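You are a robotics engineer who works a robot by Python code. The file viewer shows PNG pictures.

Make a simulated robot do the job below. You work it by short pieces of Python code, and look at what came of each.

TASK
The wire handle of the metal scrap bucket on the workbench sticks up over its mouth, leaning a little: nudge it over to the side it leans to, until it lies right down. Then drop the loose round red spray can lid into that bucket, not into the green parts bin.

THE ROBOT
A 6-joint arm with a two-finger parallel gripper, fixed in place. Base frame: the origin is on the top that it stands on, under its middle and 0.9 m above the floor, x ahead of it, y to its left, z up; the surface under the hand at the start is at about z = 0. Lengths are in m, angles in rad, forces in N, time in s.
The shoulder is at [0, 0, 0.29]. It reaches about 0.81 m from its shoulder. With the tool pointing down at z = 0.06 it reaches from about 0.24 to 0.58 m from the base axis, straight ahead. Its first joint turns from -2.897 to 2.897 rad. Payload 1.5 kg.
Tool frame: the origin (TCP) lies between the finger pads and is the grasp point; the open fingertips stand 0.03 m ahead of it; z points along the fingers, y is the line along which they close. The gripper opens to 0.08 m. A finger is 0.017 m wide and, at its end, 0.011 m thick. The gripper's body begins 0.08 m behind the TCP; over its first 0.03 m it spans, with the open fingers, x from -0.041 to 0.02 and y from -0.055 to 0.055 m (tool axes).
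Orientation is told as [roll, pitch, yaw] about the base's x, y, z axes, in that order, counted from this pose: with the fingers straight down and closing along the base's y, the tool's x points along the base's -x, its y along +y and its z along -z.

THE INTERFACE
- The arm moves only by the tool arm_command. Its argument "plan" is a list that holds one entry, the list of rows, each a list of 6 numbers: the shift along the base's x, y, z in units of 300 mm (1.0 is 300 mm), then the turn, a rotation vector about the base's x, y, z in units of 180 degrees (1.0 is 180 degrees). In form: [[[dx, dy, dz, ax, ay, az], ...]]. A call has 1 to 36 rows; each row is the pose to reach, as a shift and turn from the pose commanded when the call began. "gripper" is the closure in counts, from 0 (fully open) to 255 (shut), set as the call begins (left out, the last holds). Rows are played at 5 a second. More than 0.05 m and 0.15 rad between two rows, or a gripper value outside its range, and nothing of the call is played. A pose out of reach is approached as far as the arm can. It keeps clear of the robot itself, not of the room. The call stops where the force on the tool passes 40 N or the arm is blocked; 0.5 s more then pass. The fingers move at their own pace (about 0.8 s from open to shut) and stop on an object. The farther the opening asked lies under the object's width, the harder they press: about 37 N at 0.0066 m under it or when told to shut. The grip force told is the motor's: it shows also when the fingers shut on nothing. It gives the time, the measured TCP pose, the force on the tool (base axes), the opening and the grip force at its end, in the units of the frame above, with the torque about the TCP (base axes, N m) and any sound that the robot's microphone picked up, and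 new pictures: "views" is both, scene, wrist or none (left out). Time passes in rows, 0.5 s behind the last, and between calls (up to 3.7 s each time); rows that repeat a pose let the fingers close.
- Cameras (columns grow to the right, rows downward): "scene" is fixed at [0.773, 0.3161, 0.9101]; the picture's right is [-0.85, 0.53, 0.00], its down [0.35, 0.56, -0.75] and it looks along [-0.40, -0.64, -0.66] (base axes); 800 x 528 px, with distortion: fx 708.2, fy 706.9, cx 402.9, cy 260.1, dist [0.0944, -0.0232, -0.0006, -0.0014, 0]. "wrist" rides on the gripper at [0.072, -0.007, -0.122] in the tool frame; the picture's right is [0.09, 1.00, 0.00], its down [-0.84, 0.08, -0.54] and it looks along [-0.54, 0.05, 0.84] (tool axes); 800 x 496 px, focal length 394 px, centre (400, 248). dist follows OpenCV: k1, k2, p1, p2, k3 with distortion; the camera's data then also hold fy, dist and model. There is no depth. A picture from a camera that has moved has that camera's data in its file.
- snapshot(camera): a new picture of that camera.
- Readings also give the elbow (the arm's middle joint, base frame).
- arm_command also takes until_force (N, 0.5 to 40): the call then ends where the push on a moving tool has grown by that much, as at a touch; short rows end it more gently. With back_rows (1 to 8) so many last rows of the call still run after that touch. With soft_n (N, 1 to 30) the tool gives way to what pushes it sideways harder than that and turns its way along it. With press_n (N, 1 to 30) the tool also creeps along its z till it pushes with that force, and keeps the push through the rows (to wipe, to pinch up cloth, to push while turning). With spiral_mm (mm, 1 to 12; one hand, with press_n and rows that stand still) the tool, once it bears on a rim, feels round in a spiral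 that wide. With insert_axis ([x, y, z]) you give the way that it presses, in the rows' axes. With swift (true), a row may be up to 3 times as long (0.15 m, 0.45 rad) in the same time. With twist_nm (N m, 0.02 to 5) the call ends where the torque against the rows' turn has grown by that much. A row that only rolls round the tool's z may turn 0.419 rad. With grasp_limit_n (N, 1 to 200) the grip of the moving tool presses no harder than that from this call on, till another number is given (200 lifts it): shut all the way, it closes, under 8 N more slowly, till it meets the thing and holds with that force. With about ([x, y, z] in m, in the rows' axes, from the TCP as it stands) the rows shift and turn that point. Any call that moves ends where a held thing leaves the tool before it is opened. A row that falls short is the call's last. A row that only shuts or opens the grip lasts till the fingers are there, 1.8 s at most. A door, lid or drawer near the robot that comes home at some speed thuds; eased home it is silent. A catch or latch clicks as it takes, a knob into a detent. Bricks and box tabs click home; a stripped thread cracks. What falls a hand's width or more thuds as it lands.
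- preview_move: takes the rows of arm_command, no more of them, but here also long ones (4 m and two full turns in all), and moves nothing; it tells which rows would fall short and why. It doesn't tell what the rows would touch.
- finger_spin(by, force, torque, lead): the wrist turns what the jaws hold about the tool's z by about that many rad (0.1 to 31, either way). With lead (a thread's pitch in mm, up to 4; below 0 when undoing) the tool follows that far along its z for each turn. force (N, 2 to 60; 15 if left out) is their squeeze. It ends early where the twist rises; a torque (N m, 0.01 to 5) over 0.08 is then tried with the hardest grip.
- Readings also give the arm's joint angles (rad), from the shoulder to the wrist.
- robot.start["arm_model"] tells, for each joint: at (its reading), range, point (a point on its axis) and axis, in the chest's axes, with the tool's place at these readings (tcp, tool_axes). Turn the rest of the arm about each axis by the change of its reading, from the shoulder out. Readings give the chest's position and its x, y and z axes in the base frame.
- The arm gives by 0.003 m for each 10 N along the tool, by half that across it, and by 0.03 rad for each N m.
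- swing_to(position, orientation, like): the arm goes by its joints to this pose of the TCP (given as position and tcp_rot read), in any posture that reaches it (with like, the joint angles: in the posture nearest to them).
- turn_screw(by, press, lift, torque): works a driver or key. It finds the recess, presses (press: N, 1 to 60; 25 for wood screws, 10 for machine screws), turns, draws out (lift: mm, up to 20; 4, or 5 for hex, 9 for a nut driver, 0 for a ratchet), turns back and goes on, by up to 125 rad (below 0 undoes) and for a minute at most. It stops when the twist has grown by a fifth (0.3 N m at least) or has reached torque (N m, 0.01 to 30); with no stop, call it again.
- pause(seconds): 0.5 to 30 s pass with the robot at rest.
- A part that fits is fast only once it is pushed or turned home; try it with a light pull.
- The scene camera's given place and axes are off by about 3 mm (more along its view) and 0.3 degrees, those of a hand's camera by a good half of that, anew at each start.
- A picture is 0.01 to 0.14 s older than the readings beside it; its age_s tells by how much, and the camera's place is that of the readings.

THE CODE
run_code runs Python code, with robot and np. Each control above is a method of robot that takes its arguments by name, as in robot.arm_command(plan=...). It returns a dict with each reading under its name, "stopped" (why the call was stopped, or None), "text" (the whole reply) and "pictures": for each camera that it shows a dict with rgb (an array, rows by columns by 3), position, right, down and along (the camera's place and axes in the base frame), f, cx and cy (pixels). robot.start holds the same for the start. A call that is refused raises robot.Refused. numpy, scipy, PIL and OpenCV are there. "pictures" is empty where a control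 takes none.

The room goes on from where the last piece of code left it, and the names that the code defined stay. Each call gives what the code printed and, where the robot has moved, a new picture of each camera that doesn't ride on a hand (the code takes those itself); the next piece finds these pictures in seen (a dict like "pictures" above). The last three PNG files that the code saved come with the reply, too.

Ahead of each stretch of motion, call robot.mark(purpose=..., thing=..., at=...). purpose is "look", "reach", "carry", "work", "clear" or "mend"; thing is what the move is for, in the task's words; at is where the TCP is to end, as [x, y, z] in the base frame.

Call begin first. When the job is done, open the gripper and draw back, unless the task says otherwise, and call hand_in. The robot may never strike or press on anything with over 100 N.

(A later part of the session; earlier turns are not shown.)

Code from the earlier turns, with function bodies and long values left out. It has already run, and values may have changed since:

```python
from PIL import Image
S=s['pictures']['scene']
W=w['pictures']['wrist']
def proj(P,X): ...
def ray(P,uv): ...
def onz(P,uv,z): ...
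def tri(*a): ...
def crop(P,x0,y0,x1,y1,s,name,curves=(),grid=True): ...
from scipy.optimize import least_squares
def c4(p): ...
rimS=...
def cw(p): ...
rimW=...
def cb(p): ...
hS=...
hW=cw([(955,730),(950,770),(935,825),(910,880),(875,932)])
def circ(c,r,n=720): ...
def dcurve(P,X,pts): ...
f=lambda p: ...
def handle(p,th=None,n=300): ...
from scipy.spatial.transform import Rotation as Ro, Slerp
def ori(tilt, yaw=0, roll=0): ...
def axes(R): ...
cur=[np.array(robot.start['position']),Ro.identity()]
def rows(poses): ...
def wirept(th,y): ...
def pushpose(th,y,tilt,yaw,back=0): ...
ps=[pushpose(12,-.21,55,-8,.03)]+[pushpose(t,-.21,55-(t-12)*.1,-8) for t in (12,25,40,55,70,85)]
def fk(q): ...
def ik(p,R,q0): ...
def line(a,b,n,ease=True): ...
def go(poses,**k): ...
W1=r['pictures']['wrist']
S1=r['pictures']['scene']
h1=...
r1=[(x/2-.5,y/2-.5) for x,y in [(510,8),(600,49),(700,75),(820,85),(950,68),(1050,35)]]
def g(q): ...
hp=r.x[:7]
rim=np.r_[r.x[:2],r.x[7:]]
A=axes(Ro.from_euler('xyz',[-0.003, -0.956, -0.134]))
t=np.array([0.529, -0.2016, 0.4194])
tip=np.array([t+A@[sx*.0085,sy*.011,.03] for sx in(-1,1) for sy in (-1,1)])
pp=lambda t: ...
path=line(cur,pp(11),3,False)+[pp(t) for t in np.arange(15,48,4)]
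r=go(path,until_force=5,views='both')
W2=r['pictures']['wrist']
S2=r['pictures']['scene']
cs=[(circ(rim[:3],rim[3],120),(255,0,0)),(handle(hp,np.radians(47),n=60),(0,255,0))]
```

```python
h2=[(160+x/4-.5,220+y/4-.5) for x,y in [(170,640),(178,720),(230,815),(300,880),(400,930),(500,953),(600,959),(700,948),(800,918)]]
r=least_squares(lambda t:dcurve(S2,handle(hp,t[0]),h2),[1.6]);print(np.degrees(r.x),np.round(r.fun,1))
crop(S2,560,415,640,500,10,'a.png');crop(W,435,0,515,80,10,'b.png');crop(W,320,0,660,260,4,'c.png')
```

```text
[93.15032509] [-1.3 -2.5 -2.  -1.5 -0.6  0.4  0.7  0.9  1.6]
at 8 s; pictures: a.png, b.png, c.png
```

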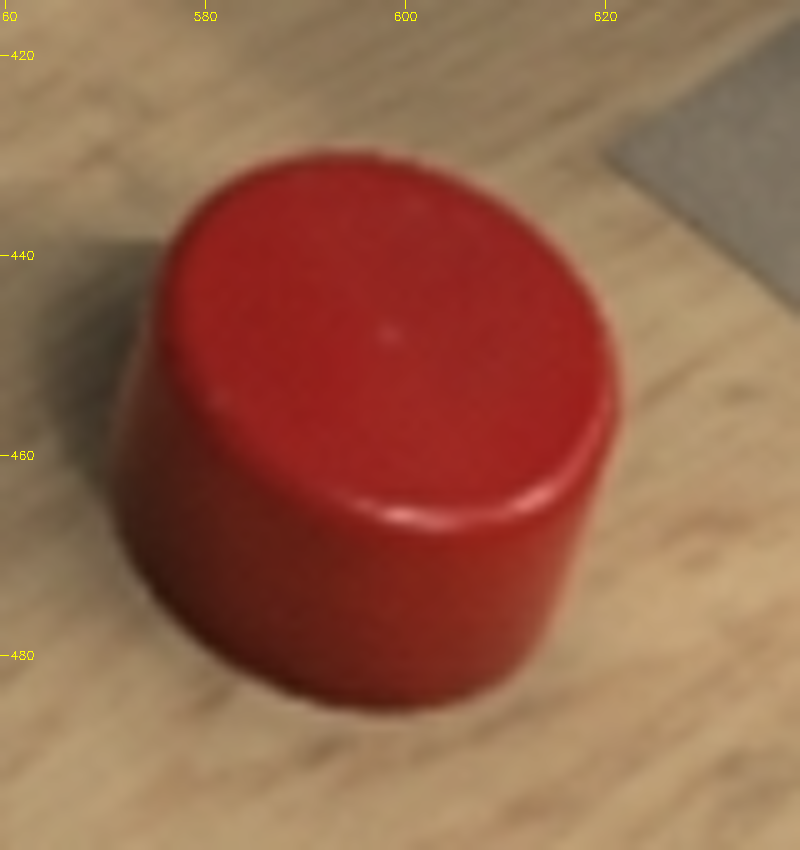

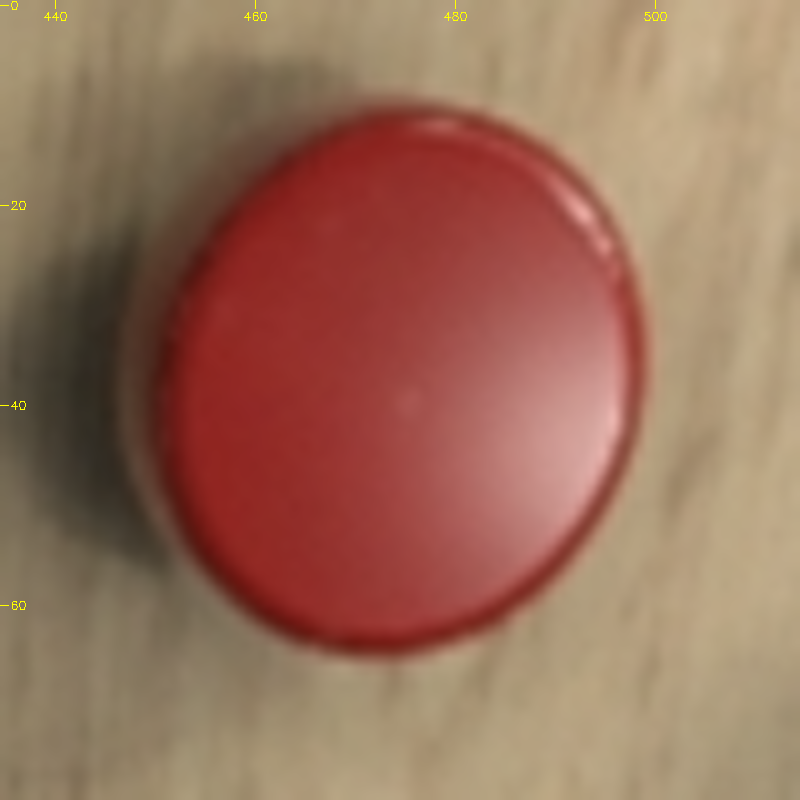

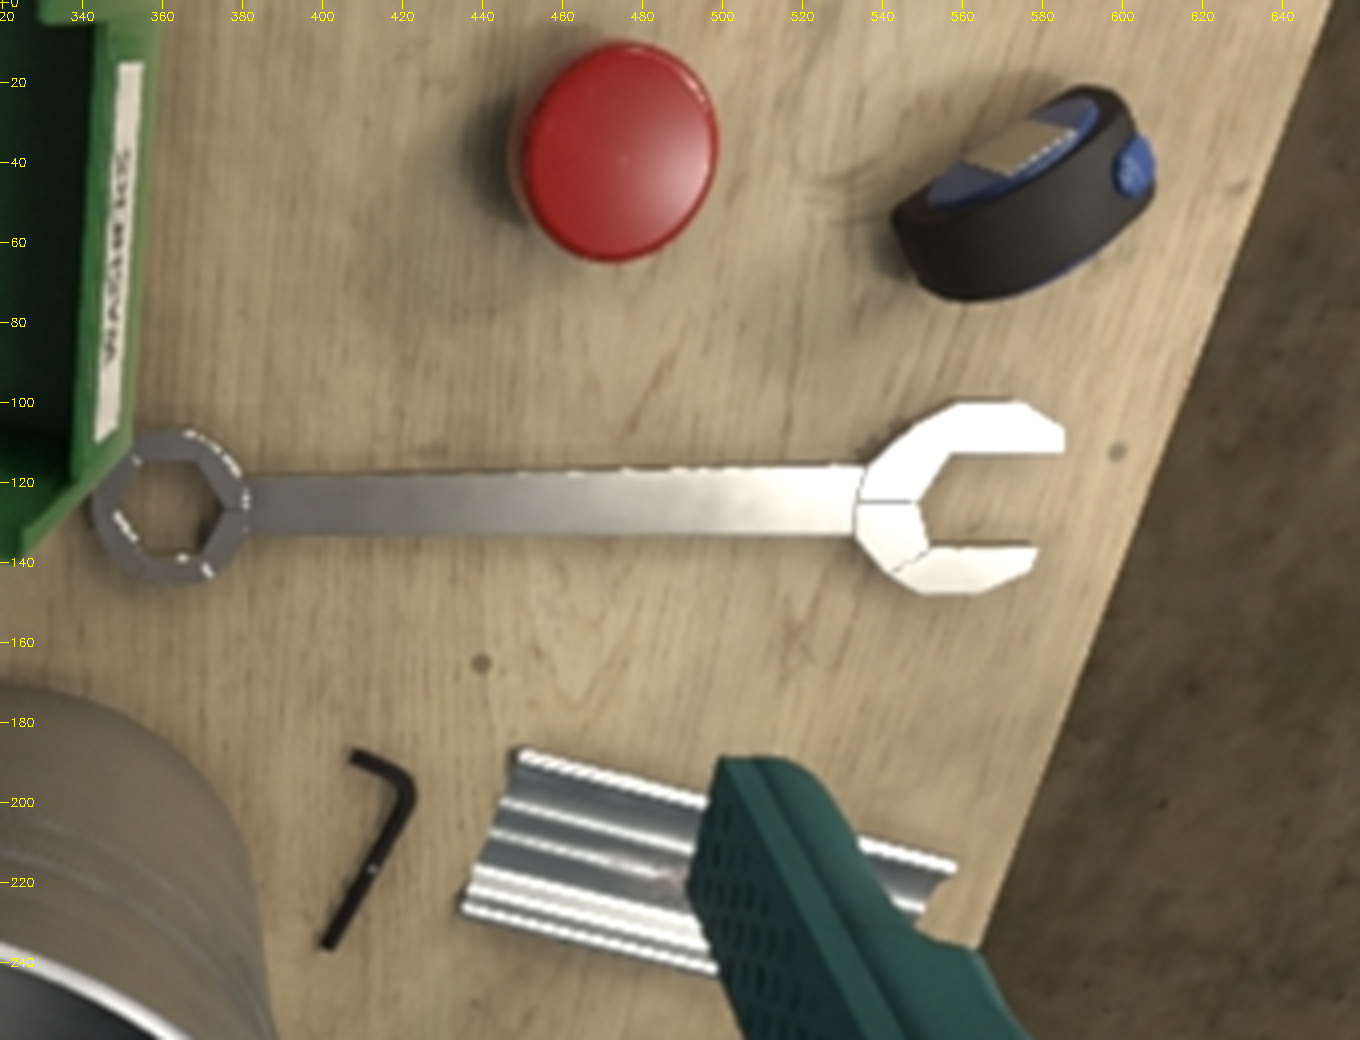

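```python
L,e=tri((S2,(598.3,447.9)),(W,(475.2,39.5)));print(L,e)
topW=[(435+x/10-.5,y/10-.5) for x,y in [(410,100),(560,160),(648,350),(590,550),(380,660),(230,600),(153,420),(220,220)]]
X=onz(W,topW,L[2]);r=least_squares(lambda p:np.linalg.norm(X[:,:2]-p[:2],axis=1)-p[2],[.23,-.03,.03]);print(r.x)
topS=[(560+x/10-.5,415+y/10-.5) for x,y in [(340,150),(500,195),(600,310),(622,400),(200,205),(158,300)]]
X=onz(S2,topS,L[2]);r=least_squares(lambda p:np.linalg.norm(X[:,:2]-p[:2],axis=1)-p[2],[.23,-.03,.03]);print(r.x)
botS=[(560+x/10-.5,415+y/10-.5) for x,y in [(112,500),(150,600),(250,680),(390,713),(490,688),(540,635)]]
X=onz(S2,botS,0);r=least_squares(lambda p:np.linalg.norm(X[:,:2]-p[:2],axis=1)-p[2],[.23,-.03,.03]);print(r.x)
print('tape',onz(W,[(543,54),(560,74),(590,21),(608,44)],.04))
print('bin',tri((S,(470,343)),(W,(326,138))), onz(S,[(472,403),(546,371)],0))
qn=np.array([0.382, 0.682, 0.0, 0.991, 0.124, 0.745, -0.609])
for tilt,yaw in [(0,0),(0,-8),(-5,-8),(-10,-8),(-15,-8),(0,-40),(0,30)]:
    R=ori(tilt,yaw);gp=np.array([L[0],L[1],.04]);pre=gp-axes(R)[:,2]*.08
    print(tilt,yaw,robot.preview_move(plan=rows([(np.array([.35,-.08,.33]),ori(15,yaw)),(pre,R),(gp,R)]))['text'])
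    q=qn
    for p,RR in line(cur,(np.array([.35,-.08,.33]),ori(15,yaw)),6)+line((np.array([.35,-.08,.33]),ori(15,yaw)),(pre,R),6): q,e=ik(p,RR,q)
    print(np.round(q,2),round(e,4));q,e=ik(gp,R,q);print(np.round(q,2),round(e,4))
```

```text
[ 0.23070048 -0.03009094  0.04913914] [array([1.2, 0.3]), array([-1.2,  0.9])]
[ 0.22890286 -0.0296219   0.03150191]
[ 0.23235025 -0.03072323  0.0312653 ]
[ 0.22968573 -0.03293224  0.03150931]
tape [[0.23864929 0.06569303 0.04      ]
 [0.26046937 0.09580096 0.04      ]
 [0.19600762 0.11430056 0.04      ]
 [0.21916315 0.14700768 0.04      ]]
bin (array([ 0.33713194, -0.20174805,  0.16728969]), [array([0.4, 0.2]), array([-0.4,  0.2])]) [[ 3.11536637e-01 -2.15118624e-01 -1.11022302e-16]
 [ 1.69633430e-01 -2.03413656e-01  1.11022302e-16]]
0 0 every row is in reach
[ 0.13  0.17  0.    2.51 -0.14  0.54 -0.27] 0.0
[ 0.13  0.5   0.    2.52 -0.03  0.14 -0.16] 0.0
0 -8 every row is in reach
[ 0.13  0.17  0.    2.51 -0.14  0.54 -0.13] 0.0
[ 0.13  0.5   0.    2.52 -0.03  0.14 -0.02] 0.0
-5 -8 every row is in reach
[ 0.13  0.24  0.    2.41 -0.17  0.68 -0.17] 0.0
[ 0.13  0.52  0.    2.45 -0.07  0.29 -0.07] 0.0
-10 -8 every row is in reach
[ 0.13  0.31  0.    2.31 -0.21  0.81 -0.21] 0.0
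[ 0.13  0.56  0.    2.37 -0.11  0.44 -0.11] 0.0
-15 -8 every row is in reach
[ 0.13  0.38  0.    2.21 -0.25  0.95 -0.25] 0.0
[ 0.13  0.6   0.    2.3  -0.15  0.59 -0.15] 0.0
0 -40 every row is in reach
[ 0.13  0.17  0.    2.51 -0.14  0.54  0.43] 0.0
[ 0.13  0.5   0.    2.52 -0.03  0.14  0.53] 0.0
0 30 every row is in reach
[ 0.13  0.17  0.    2.51 -0.14  0.54 -0.79] 0.0
[ 0.13  0.5   0.    2.52 -0.03  0.14 -0.69] 0.0
at 8 s; pictures: scene
```

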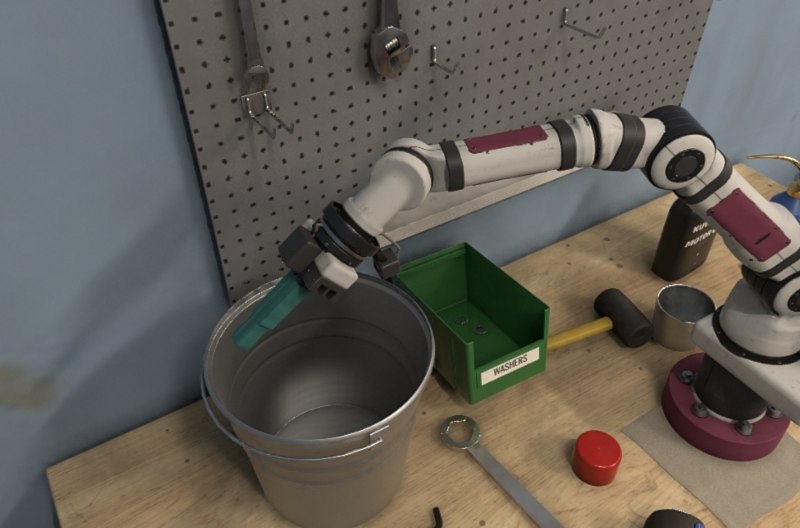

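```python
def bez(P,Ra,Rb,n,rot=lambda s:s):
    from math import comb
    P=np.array(P);k=len(P)-1;t=np.linspace(0,1,400)
    B=sum(comb(k,i)*((1-t)**(k-i)*t**i)[:,None]*P[i] for i in range(k+1))
    l=np.r_[0,np.cumsum(np.linalg.norm(np.diff(B,axis=0),axis=1))];l/=l[-1]
    s=np.arange(1,n+1)/n;s=.35*s+.65*(3*s*s-2*s**3);sl=Slerp([0,1],Ro.concatenate([Ra,Rb]))
    return [(np.array([np.interp(x,l,B[:,j]) for j in range(3)]),sl(float(np.clip(rot(x),0,1)))) for x in s]
handpts=np.array([[x,y,z] for x in(-.009,.009) for y in(-.055,0,.055) for z in(.03,-.02)]+[[x,y,z] for x in(-.045,.025) for y in(-.06,0,.06) for z in(-.08,-.12)]+[[.095,y,z] for y in(-.035,.02) for z in(-.11,-.15)])
def clear(path,extra=None):
    C=circ(rim[:3],rim[3],180);H=handpts if extra is None else np.r_[handpts,extra];prev=cur
    for p,R in path:
        X=p+H@axes(R).T;d=np.linalg.norm(X[:,None]-C[None],axis=2).min()
        print(np.round(p,3),'rim',round(d,3),'step',round(np.linalg.norm(p-prev[0]),3),round((R*prev[1].inv()).magnitude(),3));prev=(p,R)
Rg=ori(-5,-8);gp=np.array([.230,-.031,.038]);pre=gp-axes(Rg)[:,2]*.075
path=bez([cur[0],[.36,-.11,.39],[.25,-.034,.33],pre],cur[1],Rg,19)
clear(path);print(robot.preview_move(plan=rows(path))['text'])
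```

```text
[ 0.615 -0.202  0.362] rim 0.079 step 0.014 0.023
[ 0.597 -0.195  0.363] rim 0.082 step 0.019 0.032
[ 0.575 -0.187  0.365] rim 0.085 step 0.024 0.04
[ 0.548 -0.177  0.367] rim 0.085 step 0.028 0.047
[ 0.518 -0.165  0.367] rim 0.083 step 0.032 0.053
[ 0.486 -0.152  0.367] rim 0.08 step 0.035 0.058
[ 0.452 -0.137  0.364] rim 0.077 step 0.037 0.062
[ 0.416 -0.122  0.359] rim 0.071 step 0.039 0.064
[ 0.381 -0.105  0.349] rim 0.076 step 0.04 0.066
[ 0.347 -0.089  0.335] rim 0.089 step 0.04 0.067
[ 0.317 -0.074  0.315] rim 0.112 step 0.04 0.066
[ 0.291 -0.06   0.289] rim 0.139 step 0.039 0.064
[ 0.271 -0.05   0.259] rim 0.165 step 0.037 0.062
[ 0.258 -0.042  0.227] rim 0.164 step 0.035 0.058
[ 0.249 -0.037  0.197] rim 0.163 step 0.032 0.053
[ 0.243 -0.034  0.169] rim 0.164 step 0.028 0.047
[ 0.239 -0.033  0.145] rim 0.164 step 0.024 0.04
[ 0.237 -0.032  0.126] rim 0.163 step 0.019 0.032
[ 0.236 -0.032  0.113] rim 0.163 step 0.014 0.023
every row is in reach
at 8 s; pictures: scene
```

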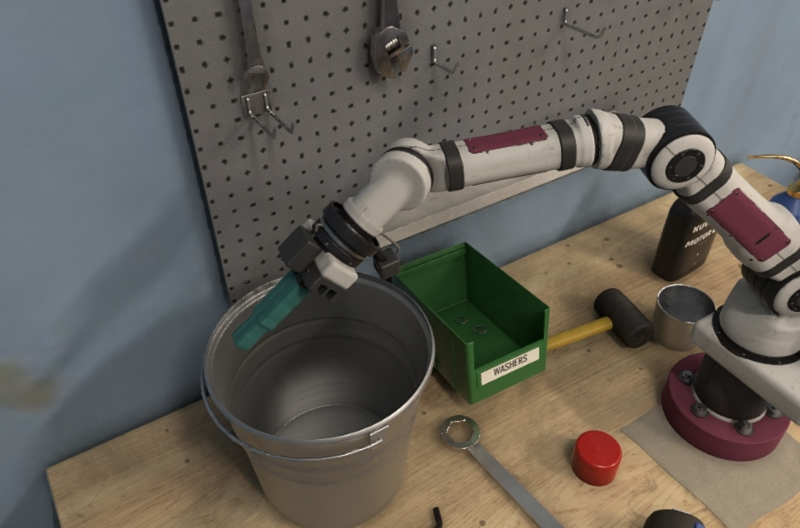

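```python
robot.mark(purpose='reach',thing='red spray can lid',at=list(map(float,gp)))
r=go(path,gripper=0,views='both')
W3=r['pictures']['wrist'];S3=r['pictures']['scene']
cs=[(circ([.230,-.031,.049],.0315,60),(0,255,0)),(circ([.230,-.031,0],.0315,60),(0,255,255)),(np.array([[.230,-.031,.049]]),(0,255,0))]
crop(W3,240,0,560,280,4,'a.png',cs)
```

```text
clock: 11.9
position: [0.2377, -0.0317, 0.1131]
tcp_rot: [0.0, 0.091, -0.14]
contact_force: [-0.1, 0.0, -0.1]
torque: [0.02, 0.01, -0.02]
finger_gap: 0.0797
grip_force: 0.1
joint angles: [0.134, 0.257, 0.0, 2.41, -0.166, 0.654, -0.164]
elbow: [0.1031, -0.0154, 0.5725]
joints allow a turn about the tool's z of: [3.142, -2.793]
chest position: [0.0002, 0.0006, 0.2906]
chest axes: [[1.0, 0.0, 0.0], [0.0, 1.0, 0.0], [0.0, 0.0, 1.0]]
at 12 s; pictures: scene, a.png
```

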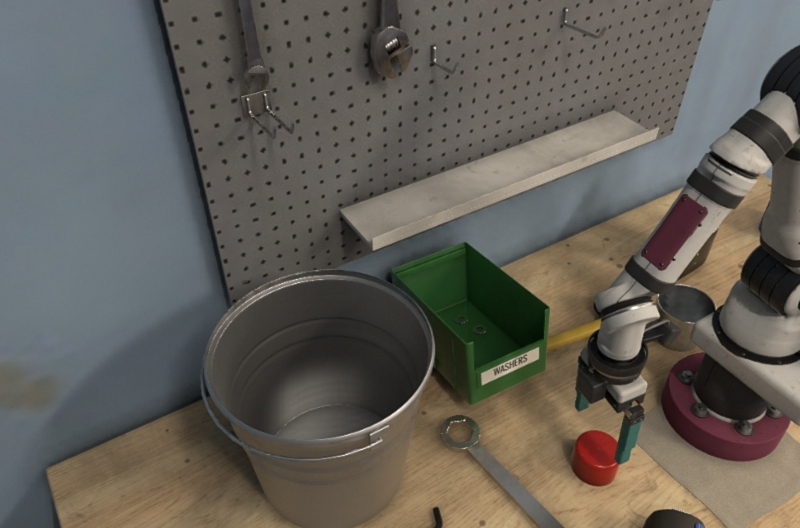

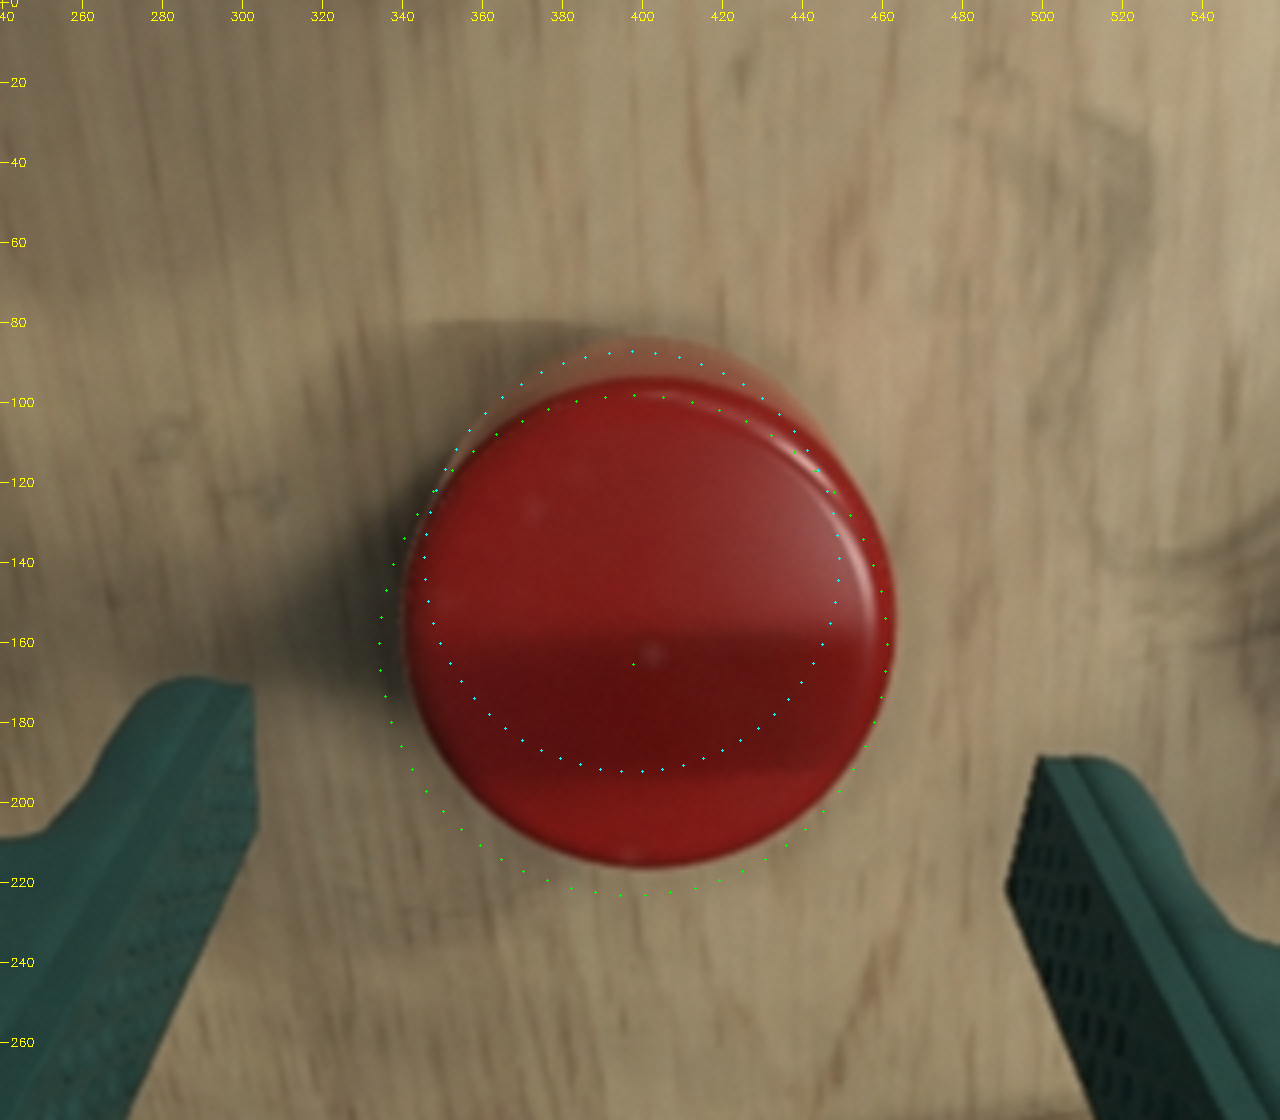

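```python
print(onz(W3,(402.5,163),.049))
gp=np.array([.2295,-.029,.038])
robot.mark(purpose='reach',thing='red spray can lid',at=list(map(float,gp)))
r=go(line(cur,(gp,Rg),6))
if r['stopped'] is None:
    r=go([(gp,Rg)],gripper=255,grasp_limit_n=14,views='both')
    Image.fromarray(r['pictures']['wrist']['rgb']).save('a.png')
```

```text
[[ 0.22883932 -0.02867454  0.049     ]]
clock: 13.5
position: [0.2292, -0.028, 0.0374]
tcp_rot: [0.001, 0.091, -0.142]
contact_force: [-0.1, -0.2, 0.2]
torque: [-0.01, -0.01, -0.01]
finger_gap: 0.0797
grip_force: 0.0
joint angles: [0.129, 0.532, 0.0, 2.45, -0.065, 0.288, -0.068]
elbow: [0.1787, -0.0234, 0.5345]
joints allow a turn about the tool's z of: [2.967, -2.967]
chest position: [0.0002, 0.0006, 0.2906]
chest axes: [[1.0, 0.0, 0.0], [0.0, 1.0, 0.0], [0.0, 0.0, 1.0]]
clock: 15.4
position: [0.2292, -0.028, 0.0373]
tcp_rot: [0.002, 0.089, -0.141]
contact_force: [0.4, -0.2, 0.7]
mean force: [0.02, 0.02, -0.03]
torque: [0.0, 0.01, 0.01]
finger_gap: 0.0647
grip_force: 11.4
joint angles: [0.129, 0.532, 0.0, 2.45, -0.063, 0.286, -0.068]
elbow: [0.1787, -0.0234, 0.5345]
joints allow a turn about the tool's z of: [2.967, -2.967]
chest position: [0.0002, 0.0006, 0.2906]
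chest axes: [[1.0, 0.0, 0.0], [0.0, 1.0, 0.0], [0.0, 0.0, 1.0]]
at 15 s; pictures: scene, a.png
```

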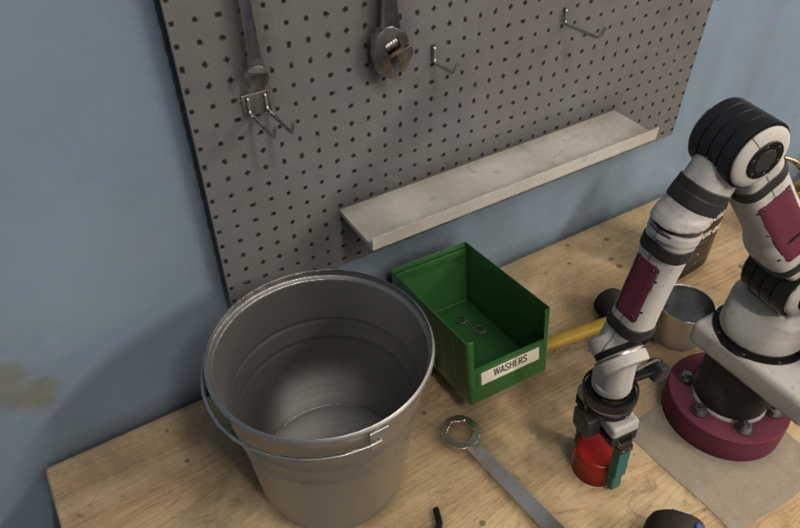

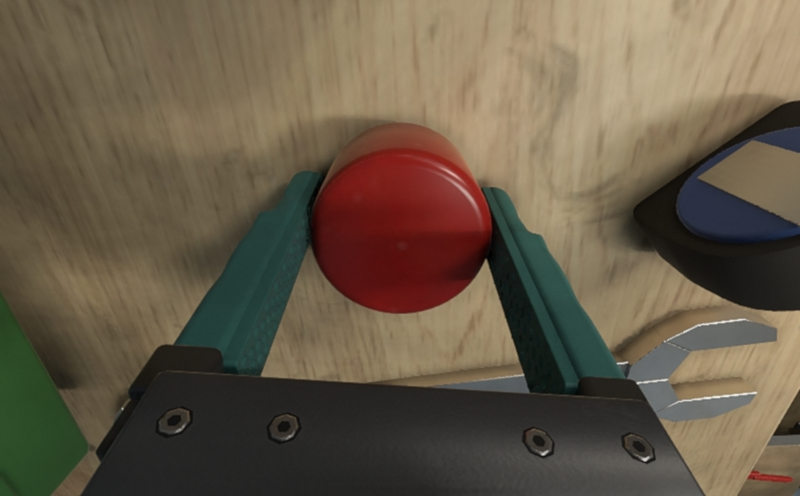

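```python
Rd=ori(14,-22);dp=np.array([.543,-.228,.22])
lidpts=np.array([[.033*np.cos(a),.033*np.sin(a),z] for a in np.linspace(0,6.28,12) for z in (.04,-.012)])
path=bez([cur[0],[.235,-.03,.27],[.31,-.08,.44],[.53,-.222,.42],dp],cur[1],Rd,24)
clear(path,lidpts);print(robot.preview_move(plan=rows(path))['text'])
q=np.array([0.129, 0.532, 0.0, 2.45, -0.063, 0.286, -0.068])
for p,R in path: q,e=ik(p,R,q);print(np.round(q,2),round(e,4))
print(np.round(fk(q)[2],3))
```

```text
[ 0.23  -0.029  0.05 ] rim 0.192 step 0.012 0.007
[ 0.231 -0.029  0.066] rim 0.185 step 0.016 0.01
[ 0.232 -0.03   0.086] rim 0.177 step 0.02 0.012
[ 0.234 -0.031  0.11 ] rim 0.171 step 0.024 0.014
[ 0.237 -0.033  0.136] rim 0.166 step 0.027 0.016
[ 0.242 -0.036  0.165] rim 0.164 step 0.029 0.018
[ 0.25  -0.041  0.195] rim 0.158 step 0.032 0.019
[ 0.259 -0.047  0.226] rim 0.155 step 0.033 0.02
[ 0.272 -0.055  0.258] rim 0.157 step 0.035 0.021
[ 0.289 -0.066  0.288] rim 0.137 step 0.036 0.022
[ 0.309 -0.079  0.316] rim 0.114 step 0.037 0.022
[ 0.333 -0.095  0.339] rim 0.093 step 0.037 0.023
[ 0.361 -0.112  0.356] rim 0.079 step 0.037 0.023
[ 0.391 -0.132  0.366] rim 0.074 step 0.037 0.022
[ 0.421 -0.151  0.369] rim 0.072 step 0.036 0.022
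[ 0.45  -0.17   0.363] rim 0.061 step 0.035 0.021
[ 0.476 -0.186  0.35 ] rim 0.054 step 0.033 0.02
[ 0.498 -0.2    0.332] rim 0.06 step 0.031 0.019
[ 0.515 -0.211  0.311] rim 0.065 step 0.029 0.018
[ 0.527 -0.218  0.289] rim 0.071 step 0.027 0.016
[ 0.535 -0.223  0.267] rim 0.077 step 0.023 0.014
[ 0.539 -0.226  0.248] rim 0.076 step 0.02 0.012
[ 0.542 -0.227  0.232] rim 0.059 step 0.016 0.01
[ 0.543 -0.228  0.22 ] rim 0.047 step 0.012 0.007
every row is in reach
[ 0.13  0.48  0.    2.46 -0.08  0.32 -0.07] 0.0
[ 0.13  0.41  0.    2.47 -0.1   0.39 -0.07] 0.0
[ 0.13  0.33  0.    2.47 -0.12  0.47 -0.09] 0.0
[ 0.13  0.24  0.    2.46 -0.15  0.57 -0.11] 0.0
[ 0.14  0.15  0.    2.43 -0.18  0.69 -0.13] 0.0
[ 0.14  0.07  0.    2.39 -0.22  0.82 -0.17] 0.0
[ 0.16  0.    0.    2.33 -0.26  0.96 -0.21] 0.0
[ 0.17 -0.04  0.    2.24 -0.31  1.1  -0.25] 0.0
[ 0.19 -0.06  0.    2.13 -0.35  1.22 -0.3 ] 0.0
[ 0.22 -0.05  0.    2.01 -0.39  1.34 -0.36] 0.0
[ 0.24 -0.01  0.    1.86 -0.43  1.45 -0.41] 0.0
[ 0.27  0.06  0.    1.7  -0.46  1.54 -0.46] 0.0
[ 0.3   0.15  0.    1.54 -0.49  1.62 -0.51] 0.0
[ 0.32  0.26  0.    1.36 -0.52  1.69 -0.55] 0.0
[ 0.34  0.37  0.    1.19 -0.54  1.74 -0.58] 0.0
[ 0.36  0.5   0.    1.02 -0.55  1.78 -0.6 ] 0.0
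[ 0.37  0.61  0.    0.87 -0.56  1.8  -0.61] 0.0
[ 0.38  0.72  0.    0.75 -0.56  1.79 -0.61] 0.0
[ 0.39  0.8   0.    0.69 -0.54  1.76 -0.59] 0.0
[ 0.39  0.85  0.    0.67 -0.51  1.69 -0.55] 0.0
[ 0.4   0.88  0.    0.7  -0.47  1.6  -0.51] 0.0
[ 0.4   0.89  0.    0.75 -0.44  1.51 -0.47] 0.0
[ 0.4   0.9   0.    0.8  -0.41  1.44 -0.43] 0.0
[ 0.4   0.9   0.    0.84 -0.39  1.38 -0.41] 0.0
[[ 0.     0.     0.191]
 [ 0.     0.     0.291]
 [ 0.065 -0.027  0.347]
 [ 0.233 -0.098  0.454]
 [ 0.319 -0.135  0.469]
 [ 0.493 -0.208  0.438]
 [ 0.508 -0.214  0.37 ]]
at 15 s; pictures: scene
```

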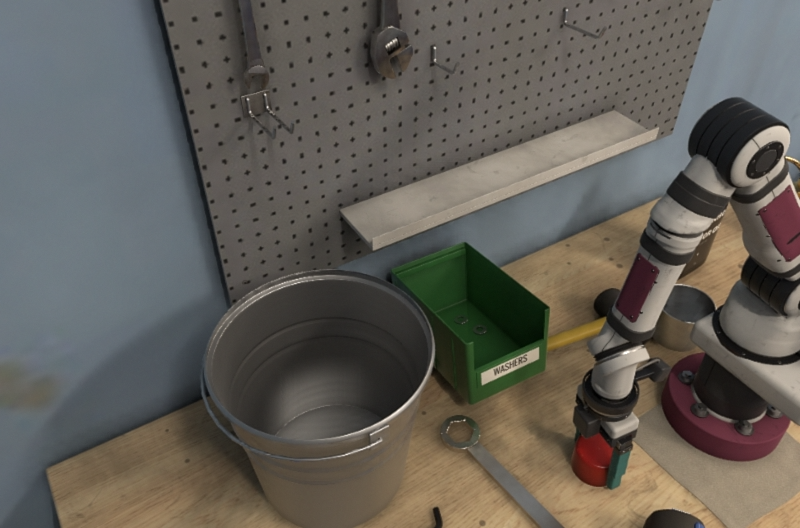

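```python
robot.mark(purpose='carry',thing='red spray can lid',at=list(map(float,dp)))
r=go(path,views='both')
Image.fromarray(r['pictures']['wrist']['rgb']).save('a.png')
```

```text
clock: 20.8
position: [0.5428, -0.2277, 0.2184]
tcp_rot: [0.0, -0.244, -0.383]
contact_force: [0.1, 0.0, 0.0]
torque: [0.04, -0.03, 0.03]
finger_gap: 0.0647
grip_force: 10.8
joint angles: [0.398, 0.897, 0.0, 0.841, -0.382, 1.368, -0.405]
elbow: [0.2333, -0.0997, 0.4536]
joints allow a turn about the tool's z of: [3.316, -2.618]
chest position: [0.0002, 0.0006, 0.2906]
chest axes: [[1.0, 0.0, 0.0], [0.0, 1.0, 0.0], [0.0, 0.0, 1.0]]
at 21 s; pictures: scene, a.png
```

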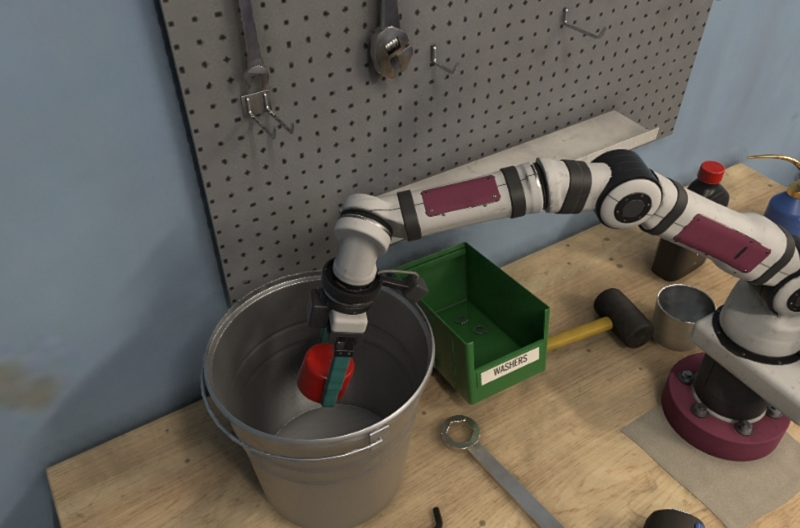

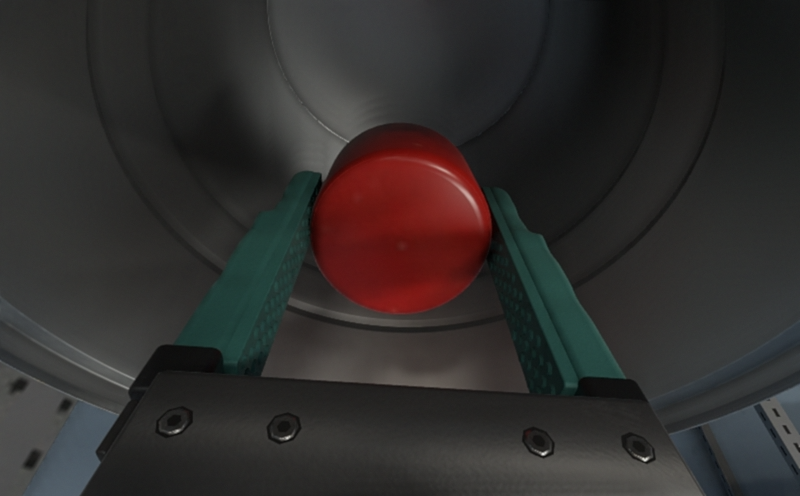

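```python
robot.mark(purpose='clear',thing='red spray can lid',at=list(map(float,dp)))
r=go([(dp,Rd)],gripper=0,views='both')
Image.fromarray(r['pictures']['wrist']['rgb']).save('a.png')
ep=np.array([.44,-.18,.40])
path=bez([cur[0],[.52,-.218,.34],ep],cur[1],Rd,8);clear(path)
```

```text
clock: 21.3
position: [0.5428, -0.2276, 0.2184]
tcp_rot: [0.0, -0.246, -0.383]
contact_force: [0.5, 0.0, -0.6]
mean force: [-0.04, -0.07, -0.16]
torque: [0.01, 0.02, -0.01]
finger_gap: 0.0801
grip_force: 0.0
joint angles: [0.398, 0.895, 0.0, 0.843, -0.382, 1.368, -0.405]
elbow: [0.2333, -0.0997, 0.4536]
joints allow a turn about the tool's z of: [3.316, -2.618]
chest position: [0.0002, 0.0006, 0.2906]
chest axes: [[1.0, 0.0, 0.0], [0.0, 1.0, 0.0], [0.0, 0.0, 1.0]]
heard: thud
[ 0.54  -0.227  0.235] rim 0.062 step 0.016 0.0
[ 0.533 -0.224  0.26 ] rim 0.075 step 0.026 0.0
[ 0.523 -0.219  0.29 ] rim 0.072 step 0.032 0.0
[ 0.508 -0.212  0.322] rim 0.071 step 0.036 0.0
[ 0.489 -0.203  0.351] rim 0.078 step 0.036 0.0
[ 0.469 -0.194  0.374] rim 0.09 step 0.032 0.0
[ 0.451 -0.185  0.391] rim 0.103 step 0.026 0.0
[ 0.44 -0.18  0.4 ] rim 0.111 step 0.016 0.0
at 21 s; pictures: scene, a.png
```

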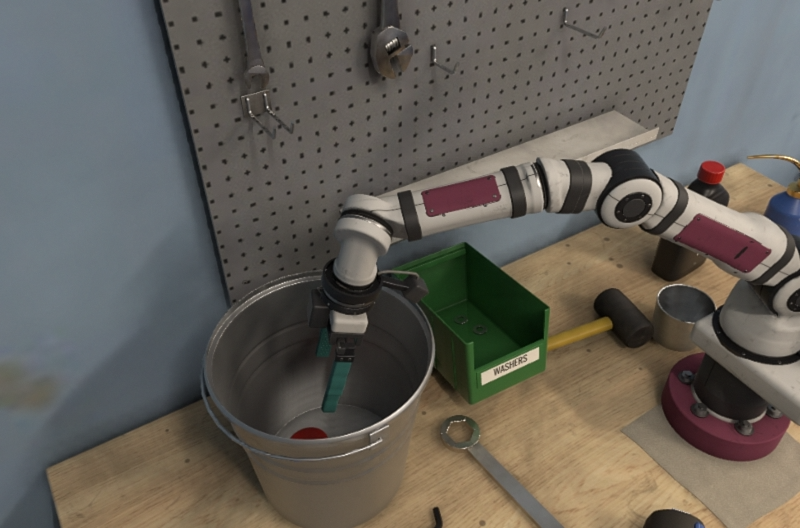

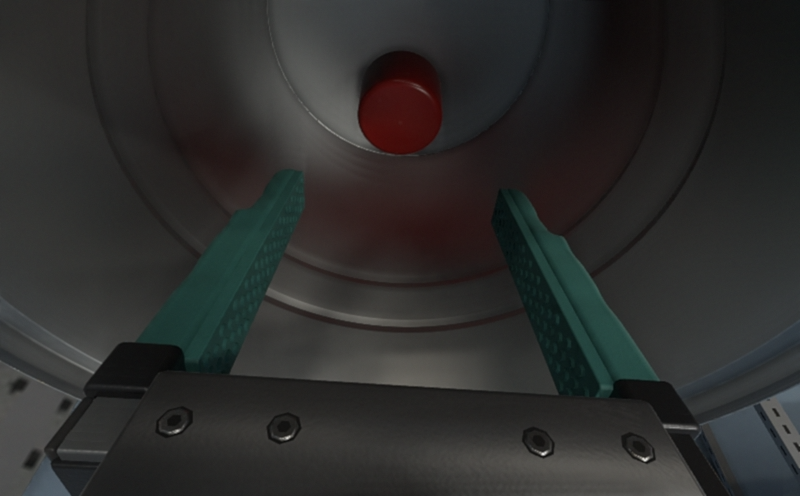

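```python
ep=np.array([.42,-.17,.42])
path=bez([cur[0],[.52,-.218,.35],ep],cur[1],Rd,9)
robot.mark(purpose='clear',thing='metal scrap bucket',at=list(map(float,ep)))
r=go(path,views='both')
Image.fromarray(r['pictures']['wrist']['rgb']).save('a.png')
S5=r['pictures']['scene']
crop(S5,160,220,460,528,3,'b.png',[(circ(rim[:3],rim[3],120),(255,0,0)),(handle(hp,np.radians(93),n=60),(0,255,0))])
```

```text
clock: 23.5
position: [0.4202, -0.1703, 0.4195]
tcp_rot: [0.0, -0.248, -0.384]
contact_force: [0.3, -0.1, 0.3]
torque: [0.02, -0.01, -0.01]
finger_gap: 0.0801
grip_force: 0.0
joint angles: [0.387, 0.332, 0.0, 1.077, -0.557, 1.791, -0.562]
elbow: [0.1203, -0.0485, 0.5615]
joints allow a turn about the tool's z of: [3.491, -2.443]
chest position: [0.0002, 0.0006, 0.2906]
chest axes: [[1.0, 0.0, 0.0], [0.0, 1.0, 0.0], [0.0, 0.0, 1.0]]
at 24 s; pictures: scene, a.png, b.png
```

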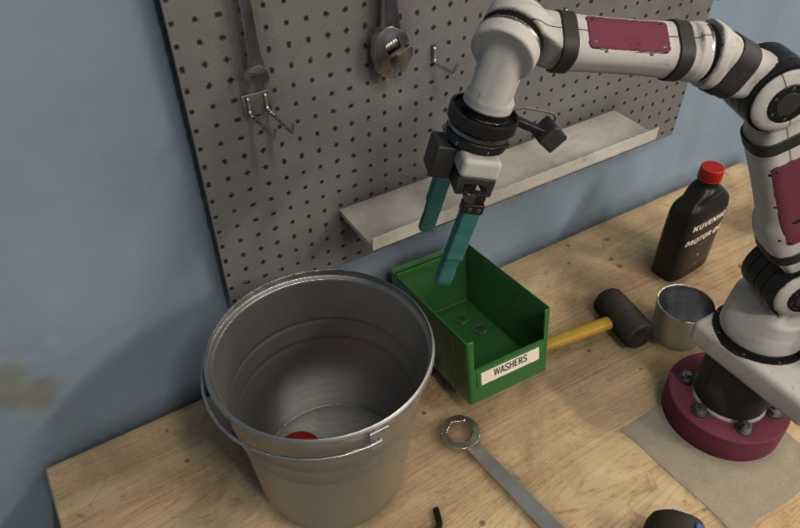

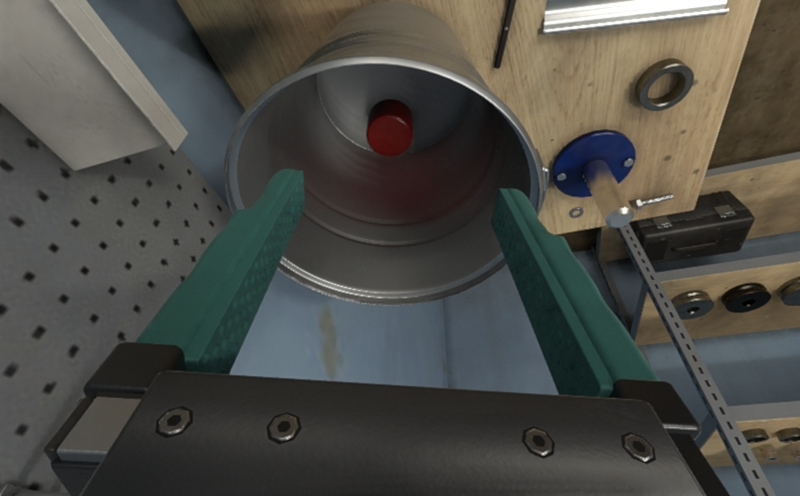

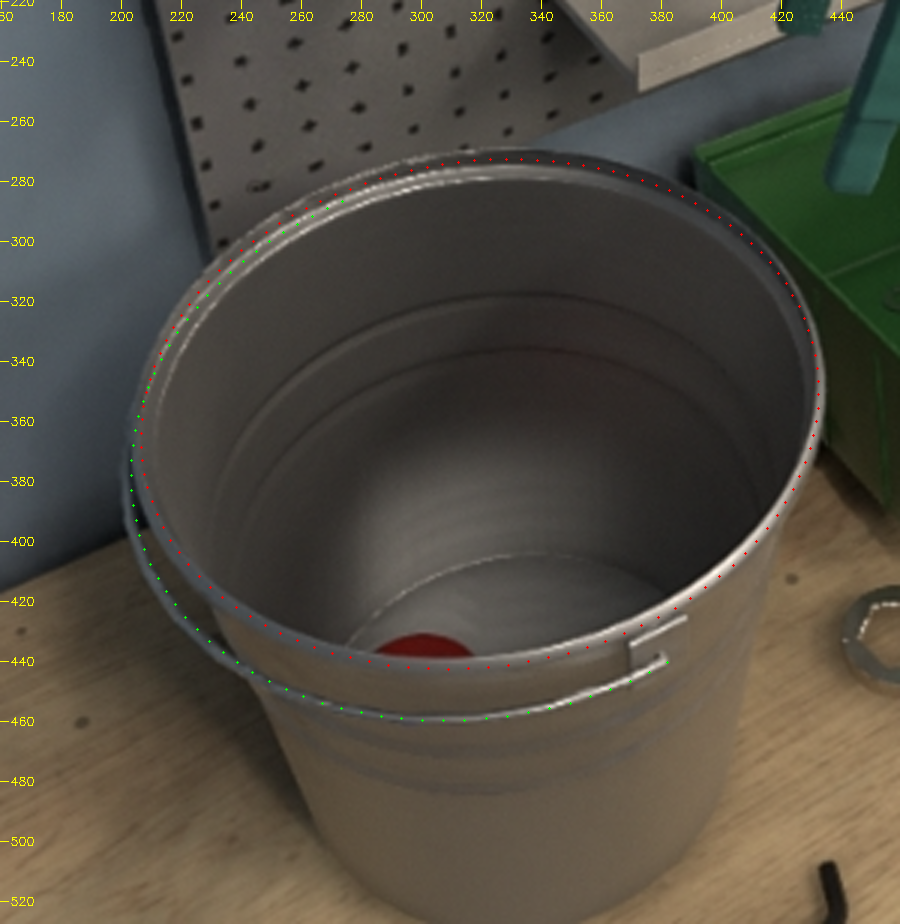

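Request:
hand_in()

```text
Handed in.
```

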